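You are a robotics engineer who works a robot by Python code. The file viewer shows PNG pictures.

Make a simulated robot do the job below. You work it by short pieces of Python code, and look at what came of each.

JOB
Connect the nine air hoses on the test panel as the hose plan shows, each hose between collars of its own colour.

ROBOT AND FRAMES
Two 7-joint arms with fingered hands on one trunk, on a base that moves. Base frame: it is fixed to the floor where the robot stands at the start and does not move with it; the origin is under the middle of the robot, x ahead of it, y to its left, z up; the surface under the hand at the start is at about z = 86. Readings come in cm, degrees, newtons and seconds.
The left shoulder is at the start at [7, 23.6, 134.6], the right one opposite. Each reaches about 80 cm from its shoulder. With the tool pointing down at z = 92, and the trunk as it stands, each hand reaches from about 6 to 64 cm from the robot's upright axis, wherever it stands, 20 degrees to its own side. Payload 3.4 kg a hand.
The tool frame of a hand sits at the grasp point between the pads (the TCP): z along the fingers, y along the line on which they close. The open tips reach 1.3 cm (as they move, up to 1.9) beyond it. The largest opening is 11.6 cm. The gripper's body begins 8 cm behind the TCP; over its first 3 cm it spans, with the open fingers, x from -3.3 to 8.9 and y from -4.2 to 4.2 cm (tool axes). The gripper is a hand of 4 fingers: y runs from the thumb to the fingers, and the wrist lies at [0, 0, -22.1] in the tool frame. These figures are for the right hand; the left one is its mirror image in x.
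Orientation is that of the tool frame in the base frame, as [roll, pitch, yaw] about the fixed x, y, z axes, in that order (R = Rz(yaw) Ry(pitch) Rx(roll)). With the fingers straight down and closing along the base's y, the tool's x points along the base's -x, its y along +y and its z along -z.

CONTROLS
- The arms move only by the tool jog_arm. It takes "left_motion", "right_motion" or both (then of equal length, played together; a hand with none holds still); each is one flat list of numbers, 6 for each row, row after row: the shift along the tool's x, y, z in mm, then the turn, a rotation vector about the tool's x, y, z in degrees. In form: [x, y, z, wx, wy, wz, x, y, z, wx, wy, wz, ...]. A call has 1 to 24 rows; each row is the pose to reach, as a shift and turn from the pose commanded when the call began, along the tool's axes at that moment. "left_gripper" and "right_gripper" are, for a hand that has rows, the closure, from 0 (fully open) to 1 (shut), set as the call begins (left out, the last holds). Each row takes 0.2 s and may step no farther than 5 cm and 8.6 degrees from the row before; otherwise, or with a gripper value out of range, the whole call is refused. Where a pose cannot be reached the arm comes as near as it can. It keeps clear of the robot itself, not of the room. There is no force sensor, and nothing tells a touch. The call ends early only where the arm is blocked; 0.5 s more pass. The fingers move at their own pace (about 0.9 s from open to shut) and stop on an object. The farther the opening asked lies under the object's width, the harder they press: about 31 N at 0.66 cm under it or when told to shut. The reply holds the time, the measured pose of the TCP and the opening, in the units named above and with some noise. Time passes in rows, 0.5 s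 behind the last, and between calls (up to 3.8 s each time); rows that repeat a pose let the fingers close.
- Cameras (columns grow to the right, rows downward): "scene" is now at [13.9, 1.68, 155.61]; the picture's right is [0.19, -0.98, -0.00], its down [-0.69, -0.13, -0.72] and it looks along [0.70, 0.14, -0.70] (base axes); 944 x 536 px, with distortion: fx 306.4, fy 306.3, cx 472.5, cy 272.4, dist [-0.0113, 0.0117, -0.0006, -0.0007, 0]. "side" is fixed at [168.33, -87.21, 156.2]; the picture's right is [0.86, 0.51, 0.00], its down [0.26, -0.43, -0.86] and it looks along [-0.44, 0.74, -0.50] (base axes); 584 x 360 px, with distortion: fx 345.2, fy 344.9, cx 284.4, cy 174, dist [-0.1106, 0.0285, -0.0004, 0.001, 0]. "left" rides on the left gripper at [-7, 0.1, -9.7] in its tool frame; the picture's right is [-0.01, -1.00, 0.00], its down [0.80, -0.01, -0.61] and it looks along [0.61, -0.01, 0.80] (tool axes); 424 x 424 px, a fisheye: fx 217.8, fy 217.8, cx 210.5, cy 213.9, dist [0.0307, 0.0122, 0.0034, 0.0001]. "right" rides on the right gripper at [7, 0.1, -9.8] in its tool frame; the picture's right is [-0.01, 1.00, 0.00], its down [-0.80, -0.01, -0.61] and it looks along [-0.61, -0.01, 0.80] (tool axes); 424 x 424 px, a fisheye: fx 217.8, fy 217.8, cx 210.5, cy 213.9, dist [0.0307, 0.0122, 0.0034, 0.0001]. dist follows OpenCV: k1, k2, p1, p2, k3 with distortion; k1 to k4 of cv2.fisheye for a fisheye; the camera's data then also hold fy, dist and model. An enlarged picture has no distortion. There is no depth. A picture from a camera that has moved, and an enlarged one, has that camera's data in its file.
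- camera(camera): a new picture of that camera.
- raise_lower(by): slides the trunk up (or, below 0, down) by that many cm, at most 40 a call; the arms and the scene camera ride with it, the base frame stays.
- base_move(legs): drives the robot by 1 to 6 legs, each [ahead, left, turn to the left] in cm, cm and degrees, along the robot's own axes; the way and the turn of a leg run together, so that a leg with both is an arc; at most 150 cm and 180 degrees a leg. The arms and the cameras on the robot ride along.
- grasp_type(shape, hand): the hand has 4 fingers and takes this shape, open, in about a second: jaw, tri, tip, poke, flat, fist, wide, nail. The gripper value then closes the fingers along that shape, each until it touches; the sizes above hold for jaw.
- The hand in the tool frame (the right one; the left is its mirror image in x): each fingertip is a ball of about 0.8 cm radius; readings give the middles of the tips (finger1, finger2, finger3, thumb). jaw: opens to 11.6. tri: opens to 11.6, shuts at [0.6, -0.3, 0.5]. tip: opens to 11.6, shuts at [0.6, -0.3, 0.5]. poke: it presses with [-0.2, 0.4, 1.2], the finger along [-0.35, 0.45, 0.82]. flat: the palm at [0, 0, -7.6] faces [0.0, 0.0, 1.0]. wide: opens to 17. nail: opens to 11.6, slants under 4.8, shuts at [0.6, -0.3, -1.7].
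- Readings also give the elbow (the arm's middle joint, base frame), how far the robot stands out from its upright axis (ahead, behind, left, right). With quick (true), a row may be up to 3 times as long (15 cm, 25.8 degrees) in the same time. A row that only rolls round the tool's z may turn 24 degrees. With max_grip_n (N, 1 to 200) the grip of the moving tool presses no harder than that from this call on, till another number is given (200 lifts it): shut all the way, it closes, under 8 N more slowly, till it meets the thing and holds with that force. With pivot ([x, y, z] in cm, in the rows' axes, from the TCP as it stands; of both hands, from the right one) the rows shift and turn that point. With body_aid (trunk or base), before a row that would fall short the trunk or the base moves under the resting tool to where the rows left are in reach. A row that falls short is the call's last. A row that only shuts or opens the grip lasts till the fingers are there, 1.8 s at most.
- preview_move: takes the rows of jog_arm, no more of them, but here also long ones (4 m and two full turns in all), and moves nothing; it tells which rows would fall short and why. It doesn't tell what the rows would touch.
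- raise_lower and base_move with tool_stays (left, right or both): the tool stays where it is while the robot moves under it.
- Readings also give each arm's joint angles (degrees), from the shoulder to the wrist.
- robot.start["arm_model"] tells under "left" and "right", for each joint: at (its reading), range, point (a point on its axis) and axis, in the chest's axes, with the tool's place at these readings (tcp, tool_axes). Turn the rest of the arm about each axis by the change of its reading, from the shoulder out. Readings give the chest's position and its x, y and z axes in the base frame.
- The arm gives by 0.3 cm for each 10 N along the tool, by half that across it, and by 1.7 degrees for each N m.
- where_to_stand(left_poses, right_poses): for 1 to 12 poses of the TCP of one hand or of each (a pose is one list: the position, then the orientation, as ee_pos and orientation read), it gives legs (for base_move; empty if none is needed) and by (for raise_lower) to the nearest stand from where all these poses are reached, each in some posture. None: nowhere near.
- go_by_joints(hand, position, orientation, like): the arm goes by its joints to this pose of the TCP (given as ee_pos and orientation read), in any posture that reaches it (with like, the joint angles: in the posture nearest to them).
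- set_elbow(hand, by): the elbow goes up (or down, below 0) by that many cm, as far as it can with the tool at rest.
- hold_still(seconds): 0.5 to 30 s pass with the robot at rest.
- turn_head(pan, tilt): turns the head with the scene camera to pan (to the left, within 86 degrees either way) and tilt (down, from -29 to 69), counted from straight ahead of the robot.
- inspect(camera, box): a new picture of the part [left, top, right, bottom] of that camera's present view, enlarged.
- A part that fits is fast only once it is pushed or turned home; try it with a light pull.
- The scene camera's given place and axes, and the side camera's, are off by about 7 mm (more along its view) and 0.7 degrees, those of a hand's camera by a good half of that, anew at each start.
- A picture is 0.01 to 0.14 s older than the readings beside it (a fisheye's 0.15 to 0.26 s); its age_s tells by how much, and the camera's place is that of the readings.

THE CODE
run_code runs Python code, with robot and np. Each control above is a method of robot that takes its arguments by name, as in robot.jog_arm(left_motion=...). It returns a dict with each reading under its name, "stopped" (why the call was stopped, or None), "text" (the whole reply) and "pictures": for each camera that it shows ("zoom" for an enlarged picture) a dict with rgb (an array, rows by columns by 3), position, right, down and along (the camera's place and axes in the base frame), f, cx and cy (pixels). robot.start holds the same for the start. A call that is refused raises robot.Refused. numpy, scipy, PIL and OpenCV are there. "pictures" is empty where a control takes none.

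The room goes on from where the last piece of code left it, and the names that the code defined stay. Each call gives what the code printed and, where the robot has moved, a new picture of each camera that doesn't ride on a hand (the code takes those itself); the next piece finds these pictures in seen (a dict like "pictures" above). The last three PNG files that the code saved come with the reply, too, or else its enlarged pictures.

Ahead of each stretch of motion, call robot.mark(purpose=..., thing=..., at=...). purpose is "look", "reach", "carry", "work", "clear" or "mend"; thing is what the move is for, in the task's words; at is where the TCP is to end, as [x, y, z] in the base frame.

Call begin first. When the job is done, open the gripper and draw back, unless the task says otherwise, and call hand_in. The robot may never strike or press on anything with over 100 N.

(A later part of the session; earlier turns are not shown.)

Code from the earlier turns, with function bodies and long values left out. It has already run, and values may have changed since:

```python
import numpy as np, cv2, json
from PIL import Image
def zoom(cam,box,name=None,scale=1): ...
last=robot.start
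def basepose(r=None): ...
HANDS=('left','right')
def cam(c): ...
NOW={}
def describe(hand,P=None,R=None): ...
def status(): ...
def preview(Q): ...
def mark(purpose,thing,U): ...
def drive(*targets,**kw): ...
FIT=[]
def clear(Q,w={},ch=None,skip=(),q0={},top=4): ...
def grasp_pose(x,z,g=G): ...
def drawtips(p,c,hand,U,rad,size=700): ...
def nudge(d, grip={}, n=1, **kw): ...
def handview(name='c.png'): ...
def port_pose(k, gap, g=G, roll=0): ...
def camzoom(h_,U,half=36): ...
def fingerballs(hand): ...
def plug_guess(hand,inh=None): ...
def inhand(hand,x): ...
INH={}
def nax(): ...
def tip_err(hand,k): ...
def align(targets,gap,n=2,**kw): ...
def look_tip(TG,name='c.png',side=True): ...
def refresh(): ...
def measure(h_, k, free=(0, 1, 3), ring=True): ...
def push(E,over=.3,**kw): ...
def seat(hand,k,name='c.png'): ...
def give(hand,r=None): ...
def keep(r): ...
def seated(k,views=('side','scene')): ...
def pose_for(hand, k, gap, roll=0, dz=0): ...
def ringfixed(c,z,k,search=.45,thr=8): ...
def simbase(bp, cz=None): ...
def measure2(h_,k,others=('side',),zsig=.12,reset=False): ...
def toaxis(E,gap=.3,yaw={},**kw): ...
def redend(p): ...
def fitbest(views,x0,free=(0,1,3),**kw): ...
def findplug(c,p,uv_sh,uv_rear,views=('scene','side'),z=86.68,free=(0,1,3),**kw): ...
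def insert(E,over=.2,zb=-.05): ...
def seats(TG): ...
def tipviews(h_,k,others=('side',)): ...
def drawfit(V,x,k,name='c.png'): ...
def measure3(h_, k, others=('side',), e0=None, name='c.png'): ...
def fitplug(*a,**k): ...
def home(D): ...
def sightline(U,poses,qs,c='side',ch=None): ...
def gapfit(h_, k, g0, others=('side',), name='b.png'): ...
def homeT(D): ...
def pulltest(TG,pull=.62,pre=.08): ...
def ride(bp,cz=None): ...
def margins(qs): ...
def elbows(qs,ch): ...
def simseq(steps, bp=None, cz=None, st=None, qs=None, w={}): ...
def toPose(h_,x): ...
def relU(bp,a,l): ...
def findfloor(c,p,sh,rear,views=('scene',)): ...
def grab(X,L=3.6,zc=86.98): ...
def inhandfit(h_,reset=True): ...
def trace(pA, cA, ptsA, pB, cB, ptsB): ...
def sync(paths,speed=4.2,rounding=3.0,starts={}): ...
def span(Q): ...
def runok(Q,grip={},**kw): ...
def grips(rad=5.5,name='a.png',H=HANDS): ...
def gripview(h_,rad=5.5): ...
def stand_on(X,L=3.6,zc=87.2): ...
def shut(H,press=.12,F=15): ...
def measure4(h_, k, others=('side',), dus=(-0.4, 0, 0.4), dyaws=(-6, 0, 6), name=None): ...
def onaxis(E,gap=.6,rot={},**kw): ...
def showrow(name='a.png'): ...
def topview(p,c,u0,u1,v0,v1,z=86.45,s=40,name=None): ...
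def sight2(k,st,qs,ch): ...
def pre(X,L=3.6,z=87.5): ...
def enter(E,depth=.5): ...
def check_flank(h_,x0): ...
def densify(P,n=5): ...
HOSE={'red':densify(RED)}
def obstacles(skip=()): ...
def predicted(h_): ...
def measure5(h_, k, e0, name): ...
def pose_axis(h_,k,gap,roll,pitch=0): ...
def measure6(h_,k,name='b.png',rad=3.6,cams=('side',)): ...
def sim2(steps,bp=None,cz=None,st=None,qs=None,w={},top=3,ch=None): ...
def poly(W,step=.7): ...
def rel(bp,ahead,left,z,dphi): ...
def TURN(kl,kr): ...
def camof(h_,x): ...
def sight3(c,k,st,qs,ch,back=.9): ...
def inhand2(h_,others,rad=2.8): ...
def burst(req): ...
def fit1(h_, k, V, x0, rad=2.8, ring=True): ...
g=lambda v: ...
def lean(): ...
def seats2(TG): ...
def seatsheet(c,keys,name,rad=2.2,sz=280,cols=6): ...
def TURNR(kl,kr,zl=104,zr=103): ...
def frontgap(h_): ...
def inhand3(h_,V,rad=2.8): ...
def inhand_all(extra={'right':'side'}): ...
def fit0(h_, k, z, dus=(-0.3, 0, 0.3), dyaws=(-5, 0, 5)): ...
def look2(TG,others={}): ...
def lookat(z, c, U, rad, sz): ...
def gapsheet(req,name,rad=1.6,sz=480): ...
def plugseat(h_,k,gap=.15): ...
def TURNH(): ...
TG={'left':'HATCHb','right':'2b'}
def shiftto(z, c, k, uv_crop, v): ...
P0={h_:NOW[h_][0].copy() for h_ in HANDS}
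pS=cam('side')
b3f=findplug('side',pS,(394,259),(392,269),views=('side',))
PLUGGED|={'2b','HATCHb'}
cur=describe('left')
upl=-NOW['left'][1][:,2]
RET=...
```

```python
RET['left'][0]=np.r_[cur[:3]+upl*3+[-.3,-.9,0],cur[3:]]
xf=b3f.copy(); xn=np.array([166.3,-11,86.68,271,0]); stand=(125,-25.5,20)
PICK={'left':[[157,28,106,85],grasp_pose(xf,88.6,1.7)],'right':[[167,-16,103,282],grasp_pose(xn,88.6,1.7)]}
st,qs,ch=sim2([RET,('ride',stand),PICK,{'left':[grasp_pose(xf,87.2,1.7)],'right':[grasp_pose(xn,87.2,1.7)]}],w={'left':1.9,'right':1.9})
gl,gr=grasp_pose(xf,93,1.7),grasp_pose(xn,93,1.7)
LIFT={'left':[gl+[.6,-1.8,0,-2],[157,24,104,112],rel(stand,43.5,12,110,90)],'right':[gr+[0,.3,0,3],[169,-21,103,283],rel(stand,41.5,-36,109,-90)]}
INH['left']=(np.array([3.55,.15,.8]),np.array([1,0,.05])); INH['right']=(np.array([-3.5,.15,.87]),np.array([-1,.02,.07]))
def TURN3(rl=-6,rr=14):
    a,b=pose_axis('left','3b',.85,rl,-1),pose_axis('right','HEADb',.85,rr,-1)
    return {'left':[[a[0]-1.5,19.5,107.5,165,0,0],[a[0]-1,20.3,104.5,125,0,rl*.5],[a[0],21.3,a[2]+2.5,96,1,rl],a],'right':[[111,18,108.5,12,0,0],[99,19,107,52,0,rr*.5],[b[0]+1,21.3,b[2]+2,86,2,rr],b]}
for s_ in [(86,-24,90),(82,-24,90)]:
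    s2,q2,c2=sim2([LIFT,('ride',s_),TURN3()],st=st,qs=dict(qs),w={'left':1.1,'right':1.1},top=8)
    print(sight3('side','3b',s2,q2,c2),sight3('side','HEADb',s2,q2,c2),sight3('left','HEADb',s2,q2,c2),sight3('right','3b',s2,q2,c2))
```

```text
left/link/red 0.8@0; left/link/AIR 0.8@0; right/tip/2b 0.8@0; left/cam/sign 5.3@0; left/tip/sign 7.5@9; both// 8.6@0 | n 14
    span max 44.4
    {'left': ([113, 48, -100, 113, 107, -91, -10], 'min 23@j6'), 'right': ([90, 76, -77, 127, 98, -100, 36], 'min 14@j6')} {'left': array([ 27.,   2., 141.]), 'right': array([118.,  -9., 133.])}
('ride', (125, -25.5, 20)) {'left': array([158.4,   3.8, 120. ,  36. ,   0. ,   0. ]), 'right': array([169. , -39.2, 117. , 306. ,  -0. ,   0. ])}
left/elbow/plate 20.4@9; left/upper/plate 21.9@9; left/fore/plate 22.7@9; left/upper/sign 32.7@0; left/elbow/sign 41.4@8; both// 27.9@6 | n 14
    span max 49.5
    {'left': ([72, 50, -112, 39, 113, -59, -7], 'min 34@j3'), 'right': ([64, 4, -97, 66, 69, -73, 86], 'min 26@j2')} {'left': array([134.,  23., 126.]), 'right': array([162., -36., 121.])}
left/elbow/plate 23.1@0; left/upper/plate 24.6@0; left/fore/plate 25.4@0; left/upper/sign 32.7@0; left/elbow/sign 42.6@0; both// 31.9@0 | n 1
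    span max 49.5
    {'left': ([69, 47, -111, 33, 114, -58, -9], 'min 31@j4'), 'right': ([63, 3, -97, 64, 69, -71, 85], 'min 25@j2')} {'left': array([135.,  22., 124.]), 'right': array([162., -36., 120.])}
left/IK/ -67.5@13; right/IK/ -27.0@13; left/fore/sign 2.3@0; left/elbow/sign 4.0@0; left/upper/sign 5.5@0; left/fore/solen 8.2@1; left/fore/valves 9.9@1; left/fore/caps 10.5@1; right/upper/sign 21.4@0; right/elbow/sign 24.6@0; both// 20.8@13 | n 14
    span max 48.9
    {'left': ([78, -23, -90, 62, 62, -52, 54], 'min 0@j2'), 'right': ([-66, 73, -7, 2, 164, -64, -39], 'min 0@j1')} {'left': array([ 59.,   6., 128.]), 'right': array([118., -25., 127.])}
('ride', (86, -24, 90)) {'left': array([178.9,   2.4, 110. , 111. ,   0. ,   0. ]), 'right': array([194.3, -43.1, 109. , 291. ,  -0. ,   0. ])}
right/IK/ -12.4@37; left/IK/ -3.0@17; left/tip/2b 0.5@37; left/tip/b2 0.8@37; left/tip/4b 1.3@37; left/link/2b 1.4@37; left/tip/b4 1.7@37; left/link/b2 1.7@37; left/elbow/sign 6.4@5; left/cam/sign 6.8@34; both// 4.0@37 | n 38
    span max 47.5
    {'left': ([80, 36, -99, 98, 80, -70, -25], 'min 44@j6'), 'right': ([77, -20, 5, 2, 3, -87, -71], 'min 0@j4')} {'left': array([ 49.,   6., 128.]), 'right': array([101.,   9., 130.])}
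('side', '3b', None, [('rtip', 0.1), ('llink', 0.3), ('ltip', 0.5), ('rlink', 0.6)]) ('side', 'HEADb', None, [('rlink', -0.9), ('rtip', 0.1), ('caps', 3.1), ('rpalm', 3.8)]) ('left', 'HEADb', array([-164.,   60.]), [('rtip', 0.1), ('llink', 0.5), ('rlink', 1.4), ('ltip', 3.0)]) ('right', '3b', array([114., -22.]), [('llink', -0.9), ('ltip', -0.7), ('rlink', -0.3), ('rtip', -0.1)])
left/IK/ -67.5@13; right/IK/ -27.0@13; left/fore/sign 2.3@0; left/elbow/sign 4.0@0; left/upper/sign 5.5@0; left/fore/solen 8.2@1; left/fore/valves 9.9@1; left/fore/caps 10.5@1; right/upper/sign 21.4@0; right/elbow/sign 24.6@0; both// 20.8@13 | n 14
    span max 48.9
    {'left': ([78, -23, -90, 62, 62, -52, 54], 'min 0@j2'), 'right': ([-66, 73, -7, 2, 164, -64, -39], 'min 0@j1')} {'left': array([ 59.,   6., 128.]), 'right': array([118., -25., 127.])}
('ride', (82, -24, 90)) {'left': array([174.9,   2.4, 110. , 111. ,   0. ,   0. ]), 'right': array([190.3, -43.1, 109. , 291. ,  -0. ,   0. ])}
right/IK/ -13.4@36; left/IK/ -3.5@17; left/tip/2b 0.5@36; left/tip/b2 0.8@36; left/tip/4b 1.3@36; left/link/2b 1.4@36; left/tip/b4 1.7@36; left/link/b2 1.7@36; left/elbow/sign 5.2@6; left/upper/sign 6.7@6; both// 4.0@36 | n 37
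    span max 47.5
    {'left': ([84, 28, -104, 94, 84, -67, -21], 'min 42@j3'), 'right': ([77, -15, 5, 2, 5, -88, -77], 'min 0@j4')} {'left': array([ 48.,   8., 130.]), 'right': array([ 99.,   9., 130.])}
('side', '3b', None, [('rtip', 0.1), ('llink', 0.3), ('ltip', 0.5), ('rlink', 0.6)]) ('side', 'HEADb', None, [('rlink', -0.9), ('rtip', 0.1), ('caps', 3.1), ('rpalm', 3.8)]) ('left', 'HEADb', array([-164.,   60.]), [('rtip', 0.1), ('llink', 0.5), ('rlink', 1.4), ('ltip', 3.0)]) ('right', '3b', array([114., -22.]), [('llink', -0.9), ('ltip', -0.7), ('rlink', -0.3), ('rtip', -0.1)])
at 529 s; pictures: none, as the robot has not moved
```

```python
for s_ in [(86,-24,90),(83,-24,90)]:
    s2,q2,c2=sim2([LIFT,('ride',s_),TURN3(-4,16)],st=st,qs=dict(qs),ch=ch,w={'left':1.1,'right':1.1},top=8)
    print(sight3('side','3b',s2,q2,c2),sight3('side','HEADb',s2,q2,c2),sight3('left','HEADb',s2,q2,c2),sight3('right','3b',s2,q2,c2))
print(last['stands out'])
```

```text
left/elbow/plate 20.6@3; left/upper/plate 22.1@3; left/fore/plate 22.9@3; both// 28.7@6; left/elbow/caps 32.0@2; left/elbow/foot 32.2@0; left/upper/sign 32.7@13; left/upper/caps 33.5@2; left/elbow/sign 41.6@4; left/fore/sign 43.9@4 | n 14
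    span max 48.9
    {'left': ([105, 38, -109, 108, 99, -78, 67], 'min 35@j4'), 'right': ([83, 80, -86, 112, 88, -88, 33], 'min 26@j6')} {'left': array([139.,  21., 138.]), 'right': array([156., -68., 132.])}
('ride', (86, -24, 90)) {'left': array([ 74. ,  19.5, 110. , 180. ,   0. ,   0. ]), 'right': array([122. ,  17.5, 109. ,   0. ,  -0. ,   0. ])}
left/tip/2b 0.6@15; left/tip/b2 0.9@15; left/tip/4b 1.2@15; left/link/2b 1.5@15; left/tip/b4 1.6@15; left/link/b2 1.9@15; left/link/4b 2.0@15; left/link/b4 2.5@15; left/cam/sign 6.9@12; left/link/sign 7.7@0; both// 4.1@15 | n 16
    span max 46.3
    {'left': ([91, 32, -113, 98, 88, -63, -23], 'min 34@j3'), 'right': ([76, 33, -89, 98, 81, -69, -24], 'min 46@j6')} {'left': array([ 50.,   7., 132.]), 'right': array([122.,   7., 127.])}
('side', '3b', None, [('relbow', -1.4), ('rtip', 0.0), ('llink', 0.1), ('rupper', 0.1)]) ('side', 'HEADb', None, [('rlink', -0.9), ('relbow', 0.2), ('rtip', 0.3), ('rupper', 1.7)]) ('left', 'HEADb', array([-165.,   65.]), [('rtip', 0.1), ('llink', 0.6), ('rlink', 1.5), ('ltip', 3.2)]) ('right', '3b', array([111., -24.]), [('llink', -0.9), ('ltip', -0.6), ('rlink', -0.4), ('rtip', -0.1)])
left/elbow/plate 20.6@3; left/upper/plate 22.1@3; left/fore/plate 22.9@3; both// 28.7@6; left/elbow/caps 32.0@2; left/elbow/foot 32.2@0; left/upper/sign 32.7@13; left/upper/caps 33.5@2; left/elbow/sign 41.6@4; left/fore/sign 43.9@4 | n 14
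    span max 48.9
    {'left': ([105, 38, -109, 108, 99, -78, 67], 'min 35@j4'), 'right': ([83, 80, -86, 112, 88, -88, 33], 'min 26@j6')} {'left': array([139.,  21., 138.]), 'right': array([156., -68., 132.])}
('ride', (83, -24, 90)) {'left': array([ 71. ,  19.5, 110. , 180. ,   0. ,   0. ]), 'right': array([119. ,  17.5, 109. ,   0. ,  -0. ,   0. ])}
left/tip/2b 0.6@14; left/tip/b2 0.9@14; left/tip/4b 1.2@14; left/link/2b 1.5@14; left/tip/b4 1.6@14; left/link/b2 1.9@14; left/link/4b 2.0@14; left/link/b4 2.5@14; left/cam/sign 6.9@11; left/link/sign 7.3@0; both// 4.1@14 | n 15
    span max 45.7
    {'left': ([90, 26, -112, 95, 88, -64, -21], 'min 35@j3'), 'right': ([76, 38, -89, 100, 82, -69, -27], 'min 43@j4')} {'left': array([ 50.,   8., 132.]), 'right': array([121.,   5., 127.])}
('side', '3b', None, [('relbow', -1.1), ('rtip', 0.0), ('llink', 0.1), ('ltip', 0.3)]) ('side', 'HEADb', None, [('rlink', -0.9), ('rtip', 0.3), ('relbow', 1.2), ('rupper', 2.7)]) ('left', 'HEADb', array([-165.,   65.]), [('rtip', 0.1), ('llink', 0.6), ('rlink', 1.5), ('ltip', 3.2)]) ('right', '3b', array([111., -24.]), [('llink', -0.9), ('ltip', -0.6), ('rlink', -0.4), ('rtip', -0.1)])
[52.9, 26.3, 50.4, 36.3]
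at 529 s; pictures: none, as the robot has not moved
```

```python
mark('clear','blue hose between valve 2 and HATCH',RET['left'][-1])
nudge({'left':[[0,.25,0]]*2,'right':[[0,.3,0]]*2},grip={'left':.84,'right':.84}); seats2(TG)
Q=sync(RET); clear(Q,{'left':1.9,'right':1.9}); runok(Q)
```

```text
right/tip/2b 0.7@0; left/link/red 0.8@0; left/link/AIR 0.8@0; left/tip/AIR 1.0@0; left/cam/sign 5.3@0; left/tip/sign 7.5@9; both// 8.4@0 | n 14
{"left joints allow a turn about the tool's z of": [160.0, -200.0], "right joints allow a turn about the tool's z of": [130.0, -200.0]}
None
left [ 52.8   17.56 119.96 104.89  -0.35   0.13] w 1.73 elb [ 26.19   2.6  140.3 ] q [113.2, 49.8, -98.5, 115.3, 107.6, -92.2, -9.5]
right [ 96.91  12.01 117.06  15.09  -0.01   0.01] w 2.04 elb [118.54  -9.07 133.45] q [90.0, 77.9, -76.4, 129.8, 98.8, -100.4, 36.7]
base [ 68.4 -24.2  89. ] chest z 132.79 t 534.6
[[-1.96, 1.67, 0.52], [1.91, 1.74, 0.5], [1.92, -1.73, 0.53], [-1.94, -1.68, 0.53]] [[1.9, 1.69, 0.34], [-1.89, 1.75, 0.46], [-1.84, -1.71, 0.4], [1.79, -1.71, 0.41]]
at 535 s; pictures: scene, side, c.png
```

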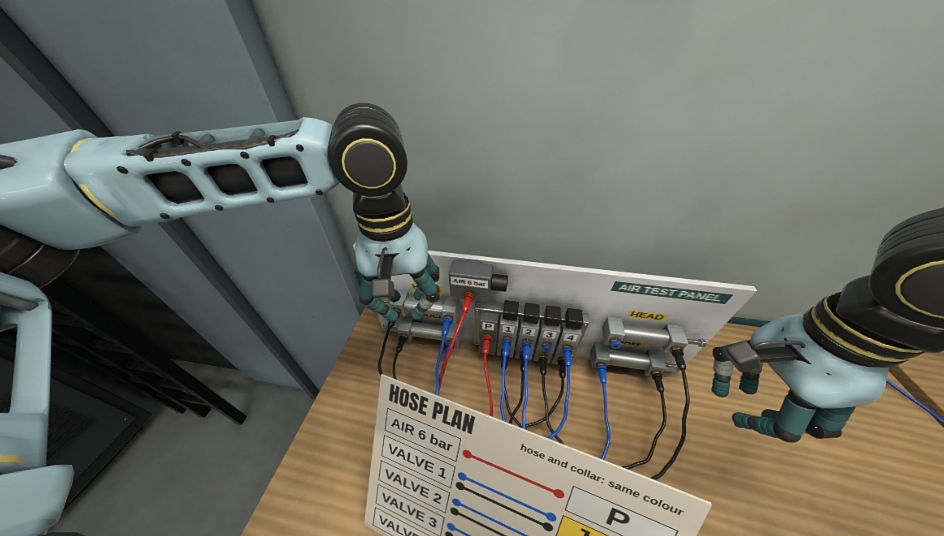

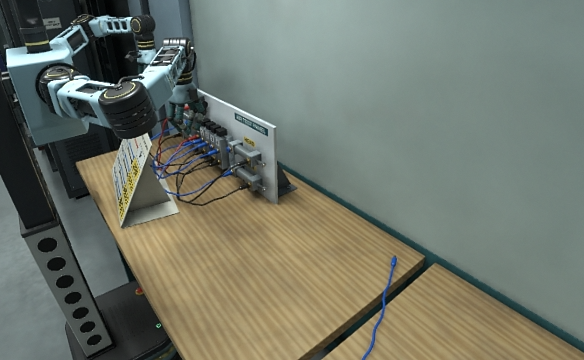

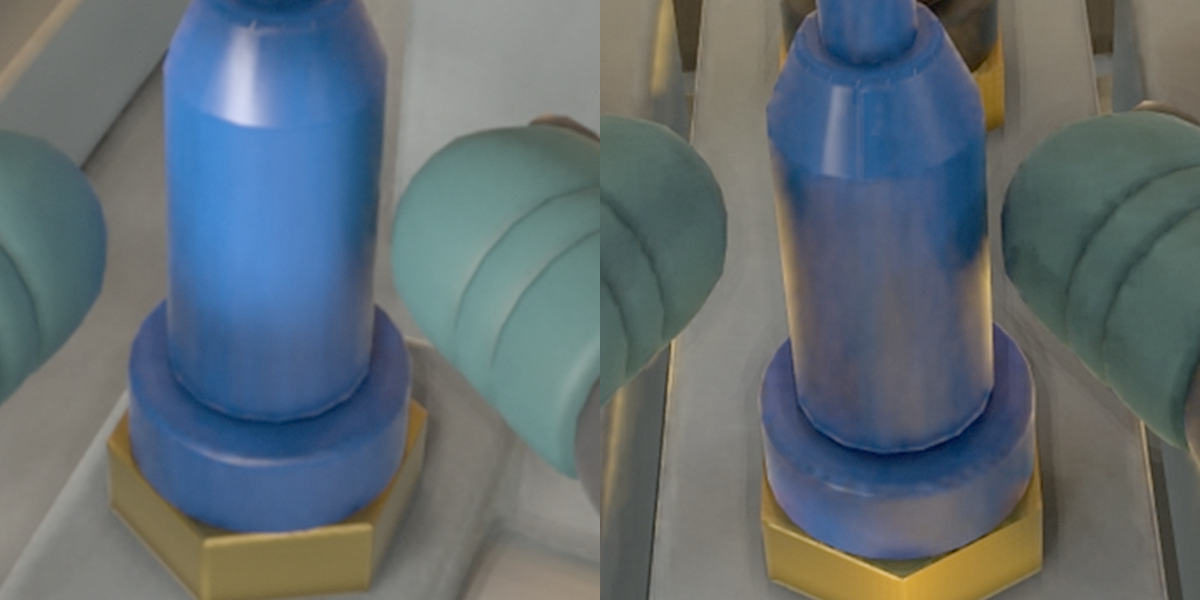

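```python
gapsheet([('scene',k) for k in ['HATCHb','2b','1b','AIR','P','JAWk']],'a.png')
a=zoom('side',[120,110,290,215]); Image.fromarray(a['rgb']).resize((1460,900),Image.LANCZOS).save('b.png')
```

```text
at 535 s; pictures: a.png, b.png
```

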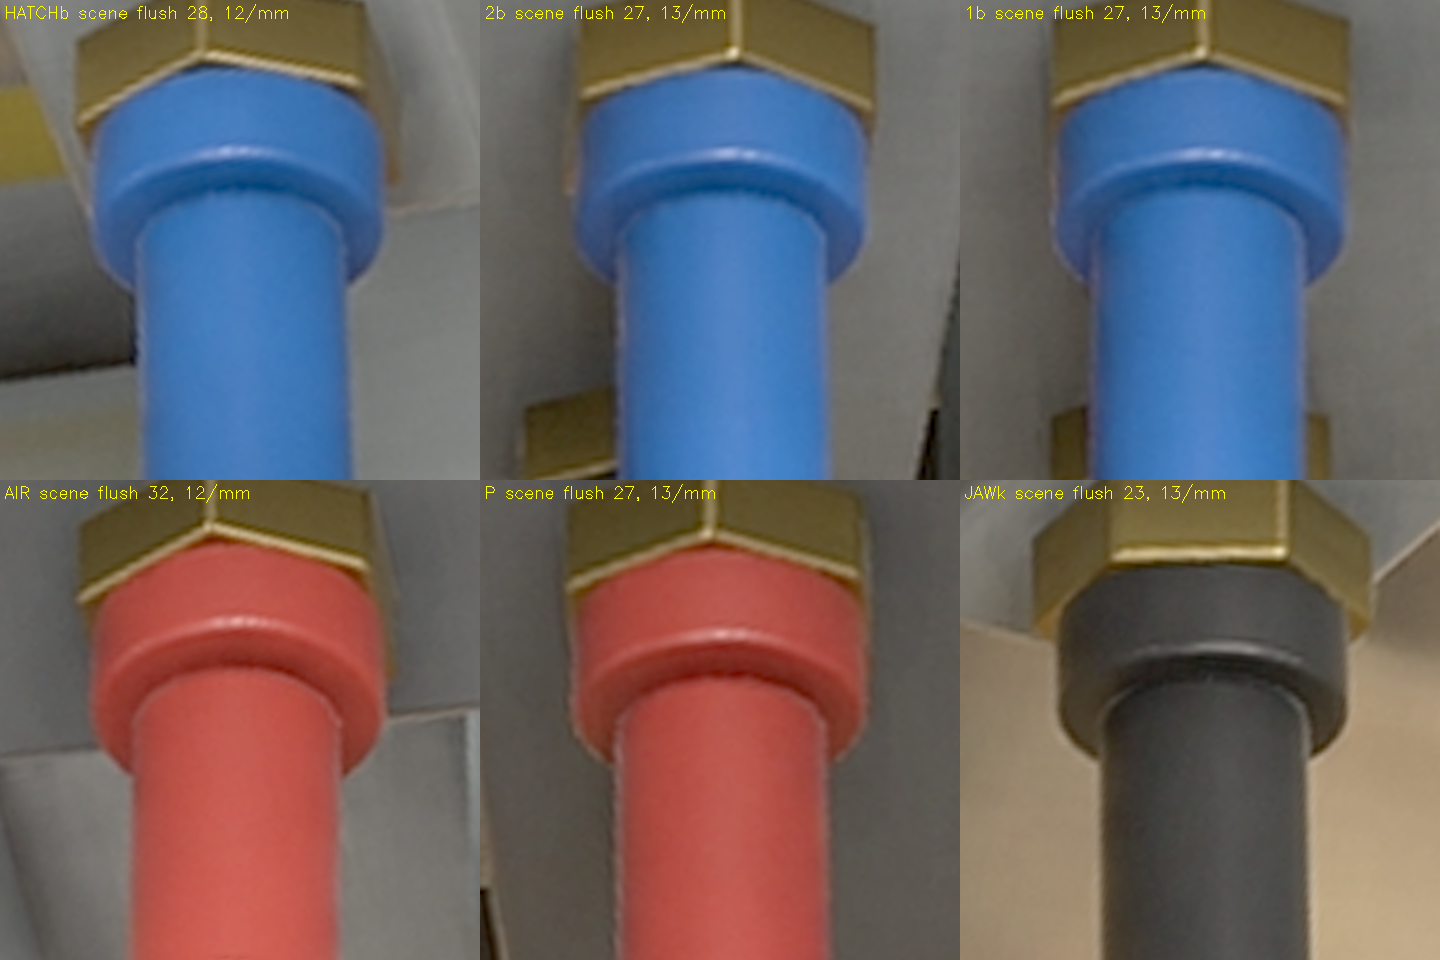

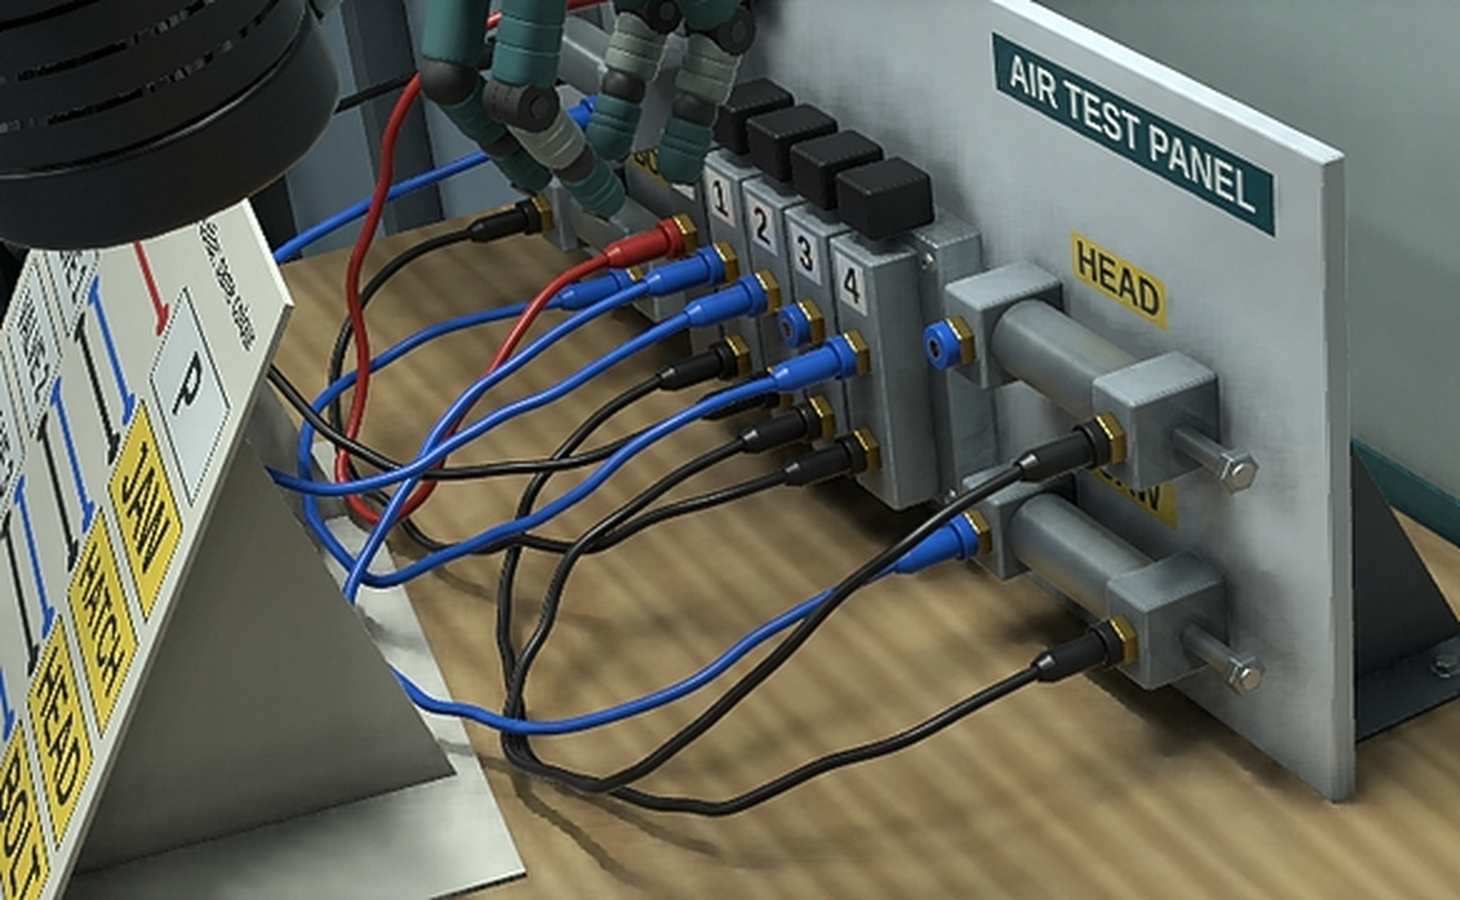

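```python
seatsheet('scene',['P','AIR','HATCHb','2b','1k','3k','4k','BOLTk'],'a.png',sz=400,cols=4)
gapsheet([('left','AIR'),('left','P'),('left','HATCHk'),('side','P'),('side','2b'),('side','1b')],'b.png')
```

```text
at 535 s; pictures: a.png, b.png
```

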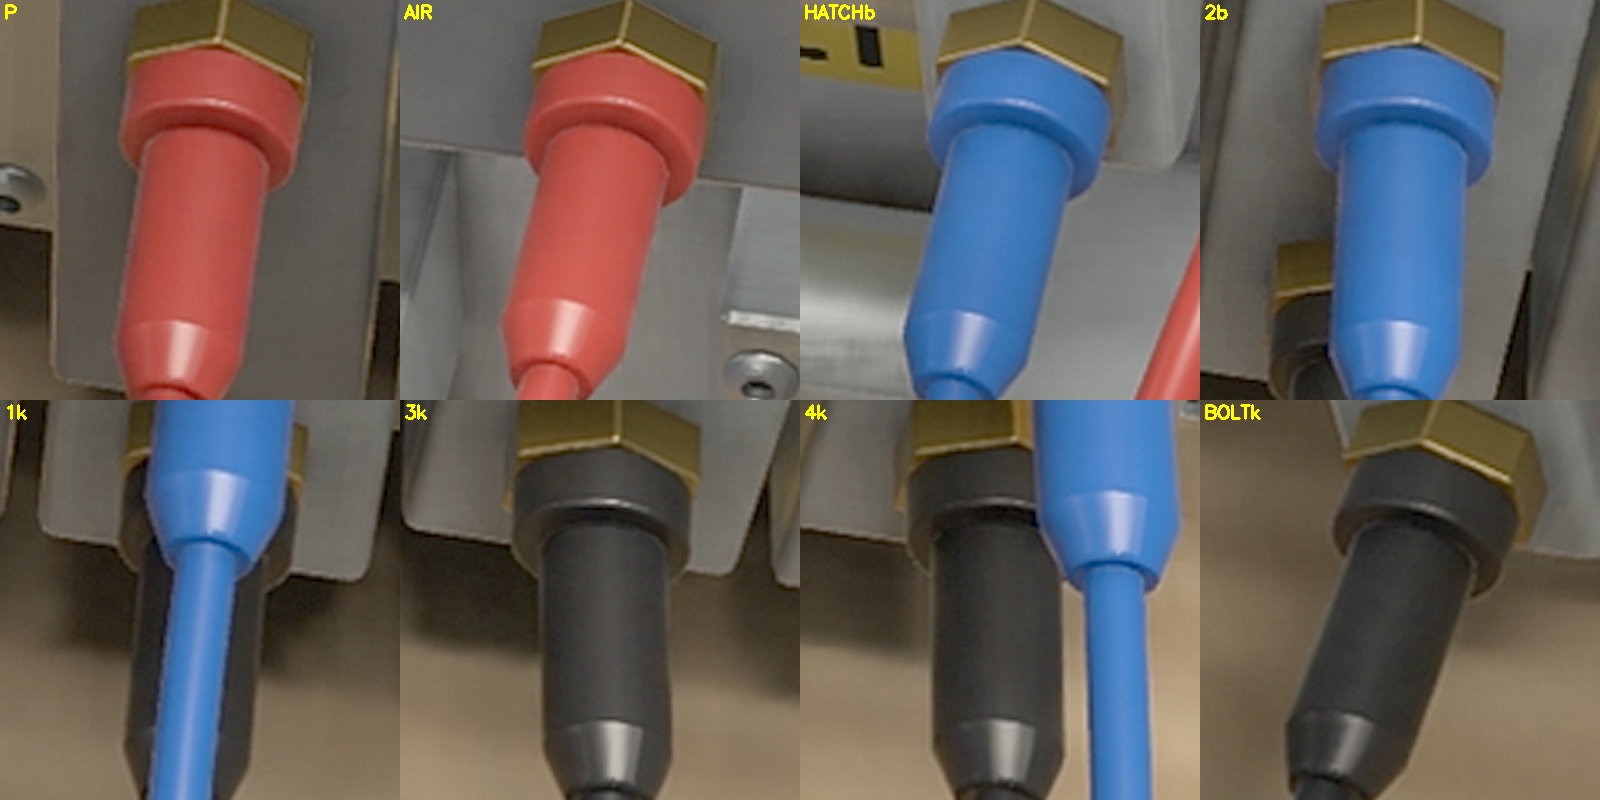

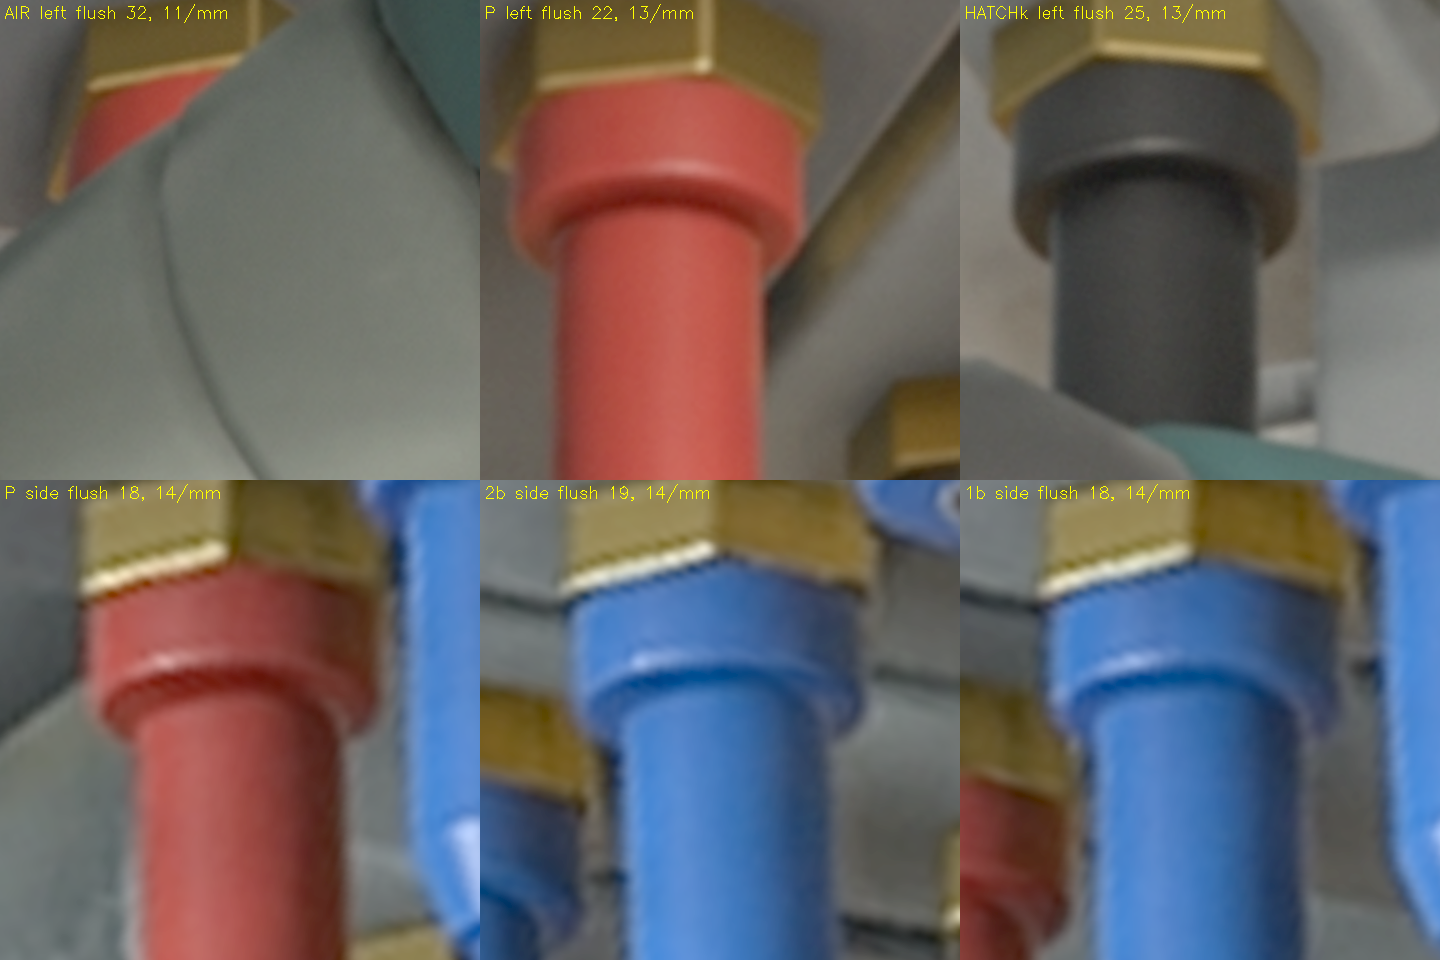

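```python
mark('reach','blue hose for valve 3 and HEAD',grasp_pose(b3f,88.6,1.7))
r=drive((93,-26.5,68),(111,-26.5,43),(125,-25.3,20)); print(r['stopped']); status()
```

```text
None
left [158.49   5.08 120.05  35.59  -0.08   0.08] w 1.73 elb [134.86  24.32 139.98] q [113.2, 49.8, -98.4, 115.4, 107.4, -92.2, -9.4]
right [168.98 -38.22 117.12 306.05   0.05  -0.04] w 2.04 elb [157.08 -65.71 133.85] q [90.0, 77.9, -76.4, 129.7, 98.7, -100.4, 36.6]
base [125.53 -24.58  20.  ] chest z 132.76 t 539.9
at 540 s; pictures: scene, side
```

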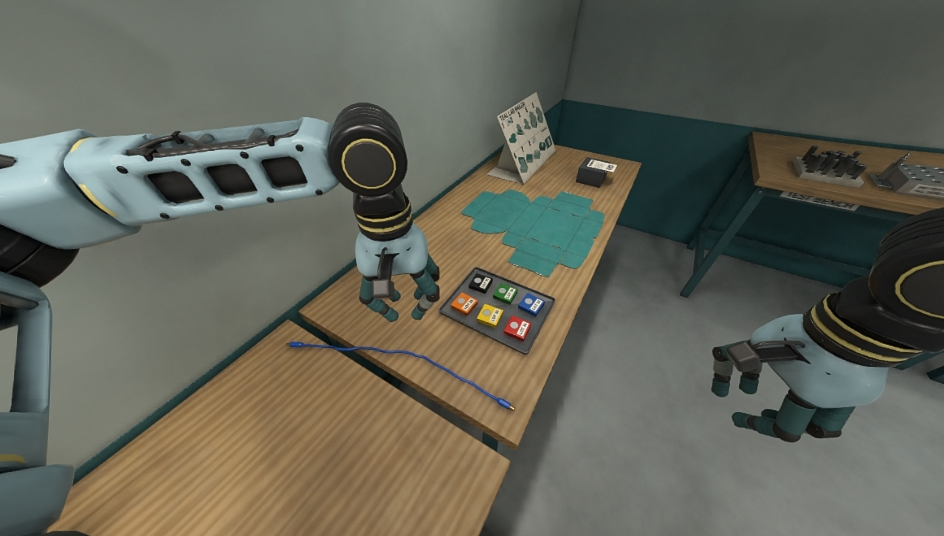

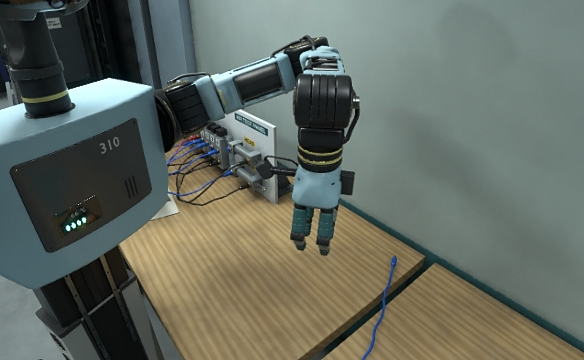

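```python
FIT.clear(); ps=cam('scene')
xf=findplug('scene',ps,(290,344.5),(303,345),views=('scene',)); xn=findplug('scene',ps,(509.5,406),(497,399.5),views=('scene',)); showrow()
PICK={'left':[[157,28,106,85],grasp_pose(xf,88.6,1.7)],'right':[[167,-16,103,282],grasp_pose(xn,88.6,1.7)]}
Q=sync(PICK); clear(Q,{'left':2.6,'right':2.6}); print(preview(Q))
st,qs,ch=sim2([PICK,{'left':[grasp_pose(xf,86.9,1.7)],'right':[grasp_pose(xn,86.9,1.7)]}])
```

```text
[152.1   43.86  86.68 118.73   0.  ] 0.46
[166.38 -10.89  86.68 268.97   0.  ] 0.49
left/elbow/plate 19.7@9; left/upper/plate 21.2@9; left/fore/plate 22.0@9; both// 27.9@6; left/upper/sign 33.0@0; left/elbow/sign 41.6@8 | n 14
every row is in reach
left fingertips at the last pose, as now bent (base frame): [[160.5, -16.1, 88.0], [160.1, -12.4, 88.0], [156.6, -12.9, 88.0], [157.2, -16.6, 88.0]]
right fingertips at the last pose, as now bent (base frame): [[156.4, -62.7, 88.2], [155.1, -66.3, 88.2], [151.8, -65.0, 88.2], [153.1, -61.6, 88.2]]
left/elbow/plate 19.7@9; left/upper/plate 21.2@9; left/fore/plate 22.0@9; left/upper/sign 33.0@0; left/elbow/sign 41.6@8; both// 27.9@6 | n 14
    span max 49.6
    {'left': ([73, 54, -113, 47, 110, -57, -2], 'min 33@j3'), 'right': ([64, 6, -97, 70, 68, -73, 90], 'min 28@j2')} {'left': array([133.,  25., 127.]), 'right': array([163., -36., 121.])}
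left/elbow/plate 21.7@0; left/upper/plate 23.2@0; left/fore/plate 24.0@0; left/upper/sign 33.0@0; left/elbow/sign 42.7@0; both// 32.1@0 | n 1
    span max 49.6
    {'left': ([70, 51, -112, 42, 112, -56, -4], 'min 34@j3'), 'right': ([63, 5, -97, 66, 68, -71, 88], 'min 27@j2')} {'left': array([134.,  24., 125.]), 'right': array([163., -36., 120.])}
at 540 s; pictures: scene, side, a.png
```

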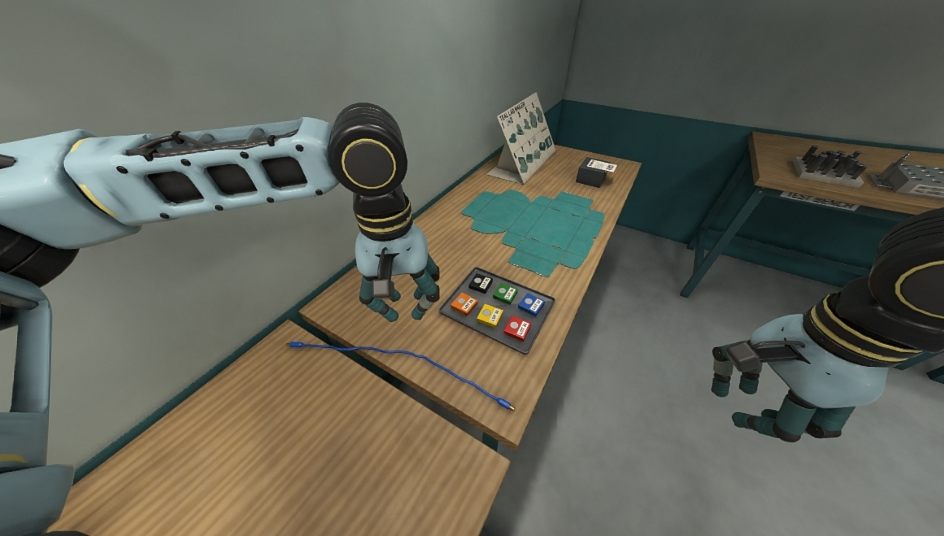

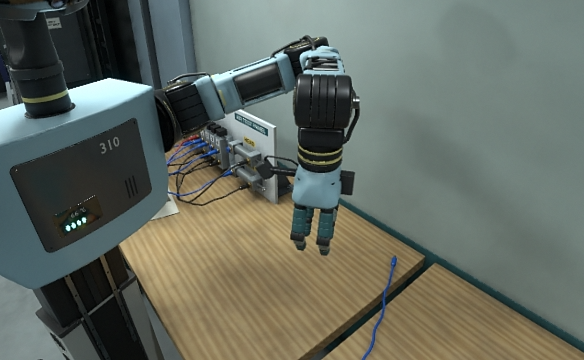

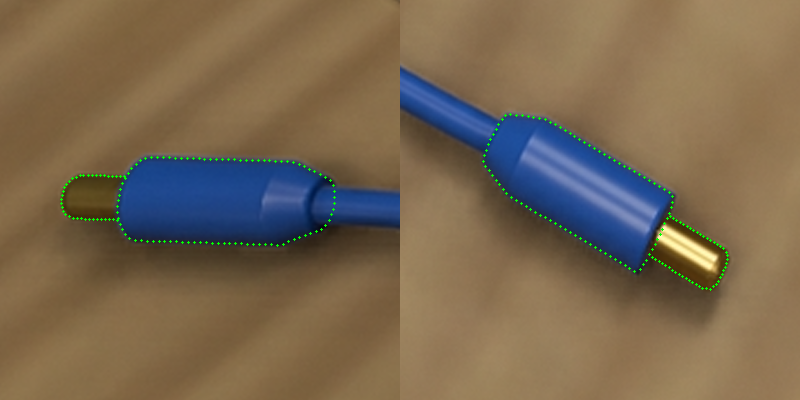

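```python
mark('reach','plugs of the blue hose for valve 3 and HEAD',PICK['left'][-1])
runok(Q,{'left':.77,'right':.77})
```

```text
{"left joints allow a turn about the tool's z of": [170.0, -180.0], "right joints allow a turn about the tool's z of": [110.0, -260.0]}
None
left [154.12  40.88  88.51 118.78  -0.16  -0.23] w 2.55 elb [132.46  25.9  127.04] q [73.6, 56.1, -112.4, 50.7, 107.4, -56.2, -0.1]
right [166.5   -7.28  88.91 269.03  -0.16  -0.01] w 2.82 elb [163.59 -36.56 120.74] q [63.9, 7.7, -96.2, 73.3, 67.1, -73.8, 91.2]
base [125.53 -24.58  20.  ] chest z 132.87 t 543.8
[[-1.87, 2.14, 0.5], [1.88, 2.1, 0.53], [1.92, -2.07, 0.52], [-1.98, -2.09, 0.51]] [[1.92, 2.06, 0.38], [-1.86, 2.13, 0.44], [-1.87, -2.02, 0.46], [1.82, -2.08, 0.42]]
at 544 s; pictures: scene, side
```

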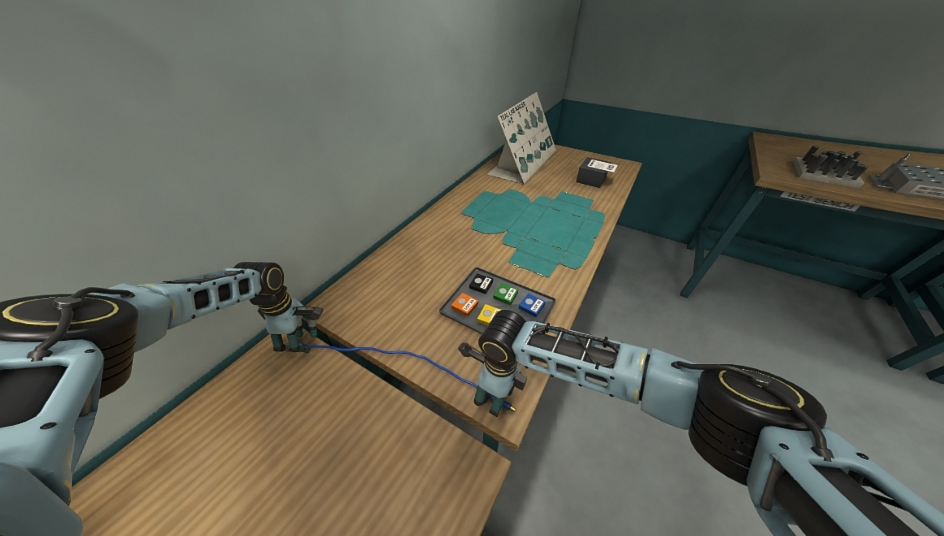

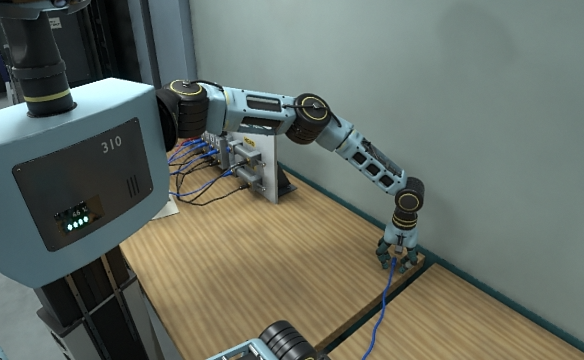

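```python
FIT.clear(); X={'left':check_flank('left',xf),'right':check_flank('right',xn)}; showrow()
```

```text
left plug [152.37  43.81  86.68 118.89   0.  ] 0.33 in hand [ 3.35 -0.09  1.85] yaw 0.1
right plug [166.38 -11.12  86.68 268.23   0.  ] 0.46 in hand [-3.79 -0.07  2.24] yaw -0.8
at 544 s; pictures: a.png
```

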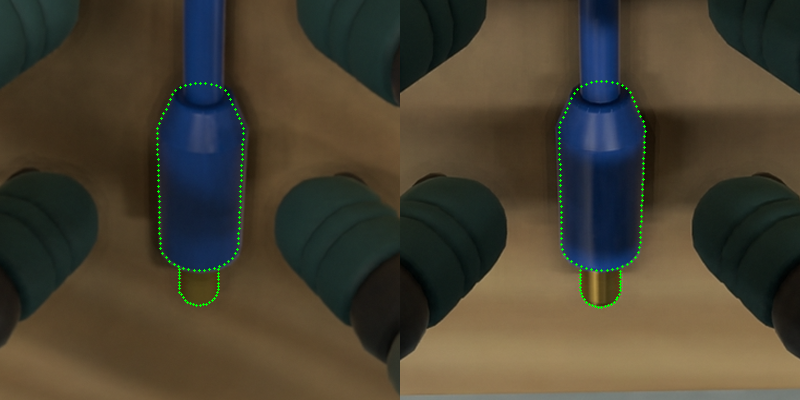

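```python
bp=basepose(); gl,gr=grasp_pose(X['left'],93,1.7),grasp_pose(X['right'],93,1.7)
LIFT={'left':[gl+[.5,-1.3,0,-3],[157,24,104,112],rel(bp,43.5,12,110,90)],'right':[gr+[0,.3,0,4],[169,-21,103,283],rel(bp,41.5,-36,109,-90)]}
pre(X); grab(X); print(frontgap('left'),frontgap('right'))
if min(frontgap('left'),frontgap('right'))>2.0:
    mark('carry','blue hose for valve 3 and HEAD',[76.6,22,98.5])
    Q=sync(LIFT); span(Q); runok(Q,{'left':1,'right':1},max_grip_n=10)
grips()
```

```text
left [153.99  40.36  87.27 119.2    0.12  -0.1 ] [[-1.93, 0.75, 0.22], [1.88, 1.2, 0.39], [1.91, -1.22, 0.25], [-1.9, -0.78, 0.3]] 1.04
right [166.15  -7.65  87.17 268.52   0.25  -0.06] [[1.86, 0.73, 0.13], [-1.9, 1.25, 0.28], [-1.92, -1.11, 0.35], [1.94, -0.84, 0.22]] 1.53
2.42 2.3600000000000003
span [49.1 48.3 47.8 47.5 47.2 46.9 46.7 46.9 47.1 47.3 47.6 47.8 48.  48.1]
{"left joints allow a turn about the tool's z of": [240.0, -100.0], "right joints allow a turn about the tool's z of": [130.0, -200.0]}
None
left [162.07   1.58 109.59 109.7   -0.1    0.15] w 0.96 elb [140.26  22.46 137.2 ] q [103.2, 39.7, -106.0, 110.8, 96.9, -79.3, 68.8]
right [176.72 -44.06 108.47 289.7   -0.51   0.25] w 1.19 elb [155.73 -66.86 131.75] q [79.5, 81.4, -82.1, 114.5, 87.6, -87.8, 33.3]
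base [125.53 -24.58  20.  ] chest z 132.7 t 550.5
[[-1.93, 0.75, 0.22], [1.88, 1.05, 0.43], [1.99, -1.26, 0.37], [-1.9, -0.78, 0.3]] [[1.86, 0.76, 0.2], [-1.9, 1.28, 0.44], [-1.85, -1.23, 0.4], [1.92, -1.01, 0.24]]
at 550 s; pictures: scene, side, a.png
```

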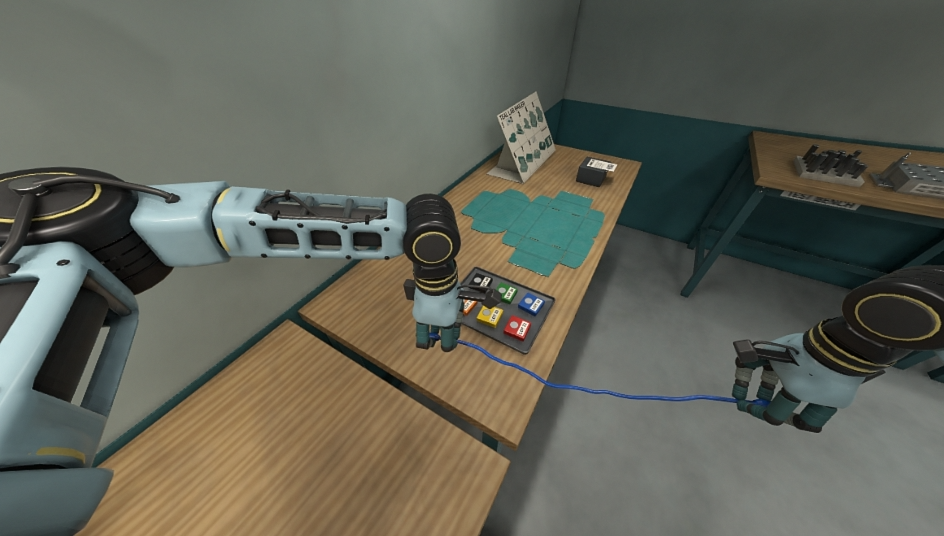

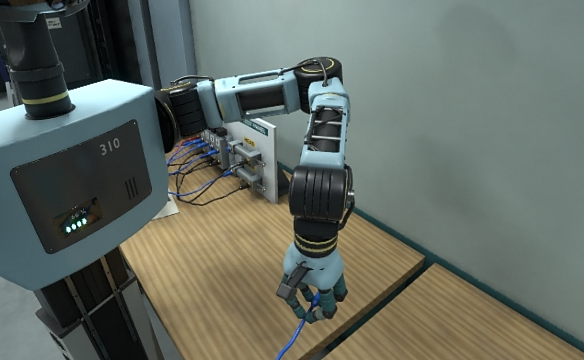

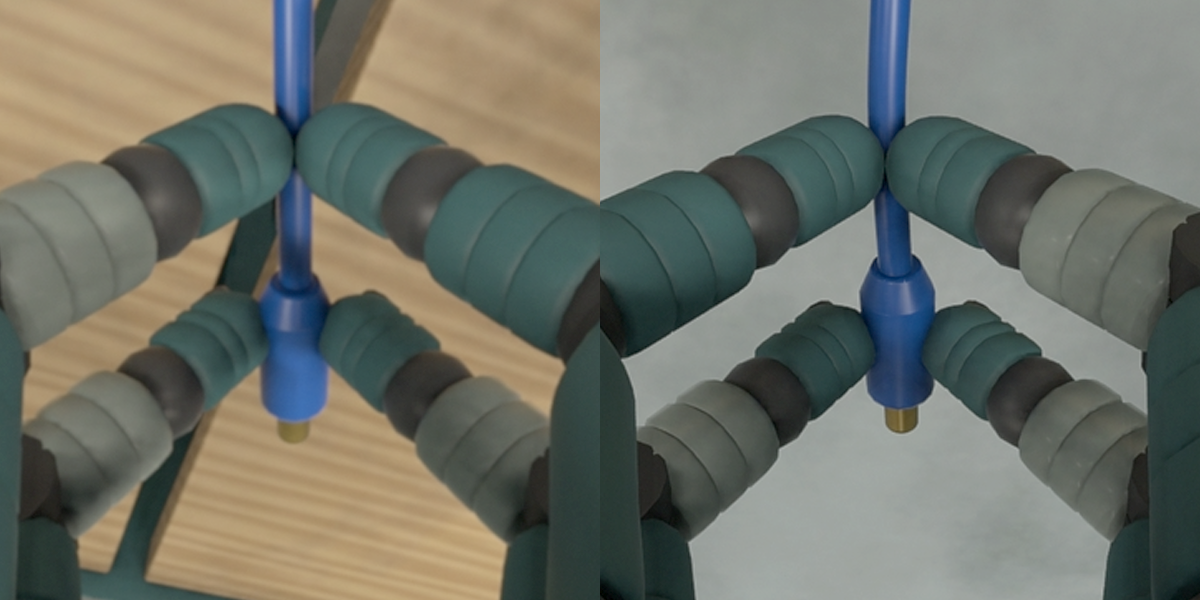

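```python
r=drive((110,-26.5,46),(96,-26,71),(85,-24,90)); print(r['stopped']); status(); print(frontgap('left'),frontgap('right'))
```

```text
None
left [ 73.8   19.26 109.67 179.35  -0.02   0.05] w 0.95 elb [ 46.18   5.58 137.29] q [103.2, 39.7, -106.0, 110.8, 97.0, -79.4, 68.8]
right [121.62  17.21 108.52 359.42  -0.3    0.18] w 1.15 elb [135.89 -10.24 131.73] q [79.6, 81.2, -82.1, 114.5, 87.6, -88.1, 33.5]
base [ 85.19 -23.57  89.8 ] chest z 132.54 t 555.4
2.31 2.24
at 555 s; pictures: scene, side
```

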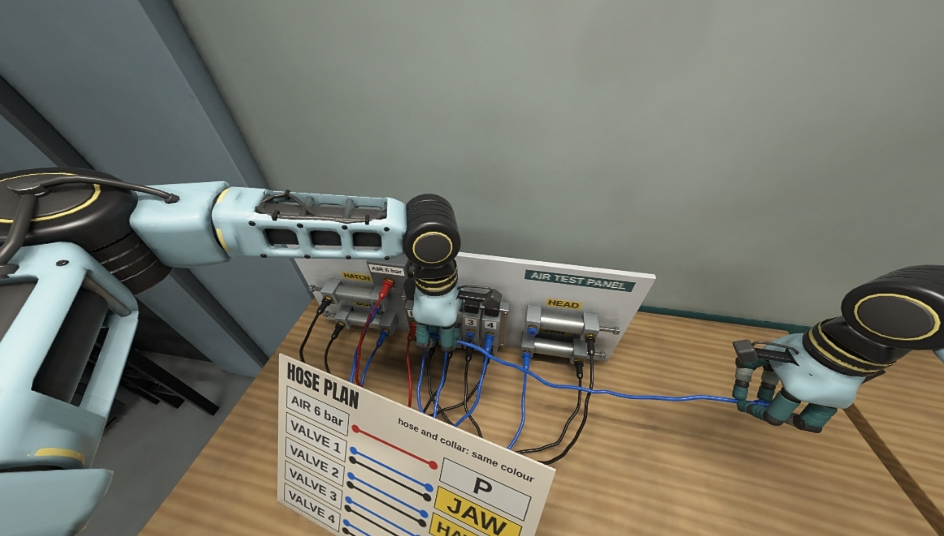

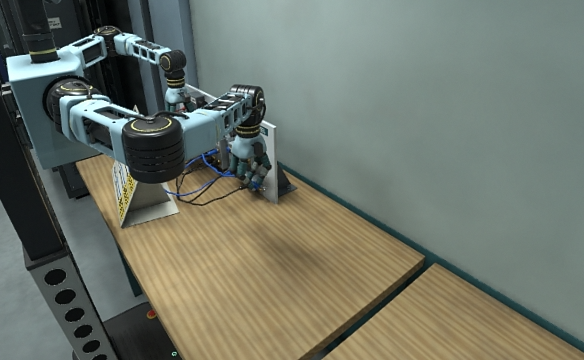

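```python
II=inhand_all({'right':'side'})
```

```text
left ['left'] (array([3.65, 0.13, 0.65]), array([1.  , 0.01, 0.04])) 0.37
right ['right', 'side'] (array([-3.37,  0.02,  0.87]), array([-1.  ,  0.03,  0.07])) 0.31
at 556 s; pictures: a.png
```

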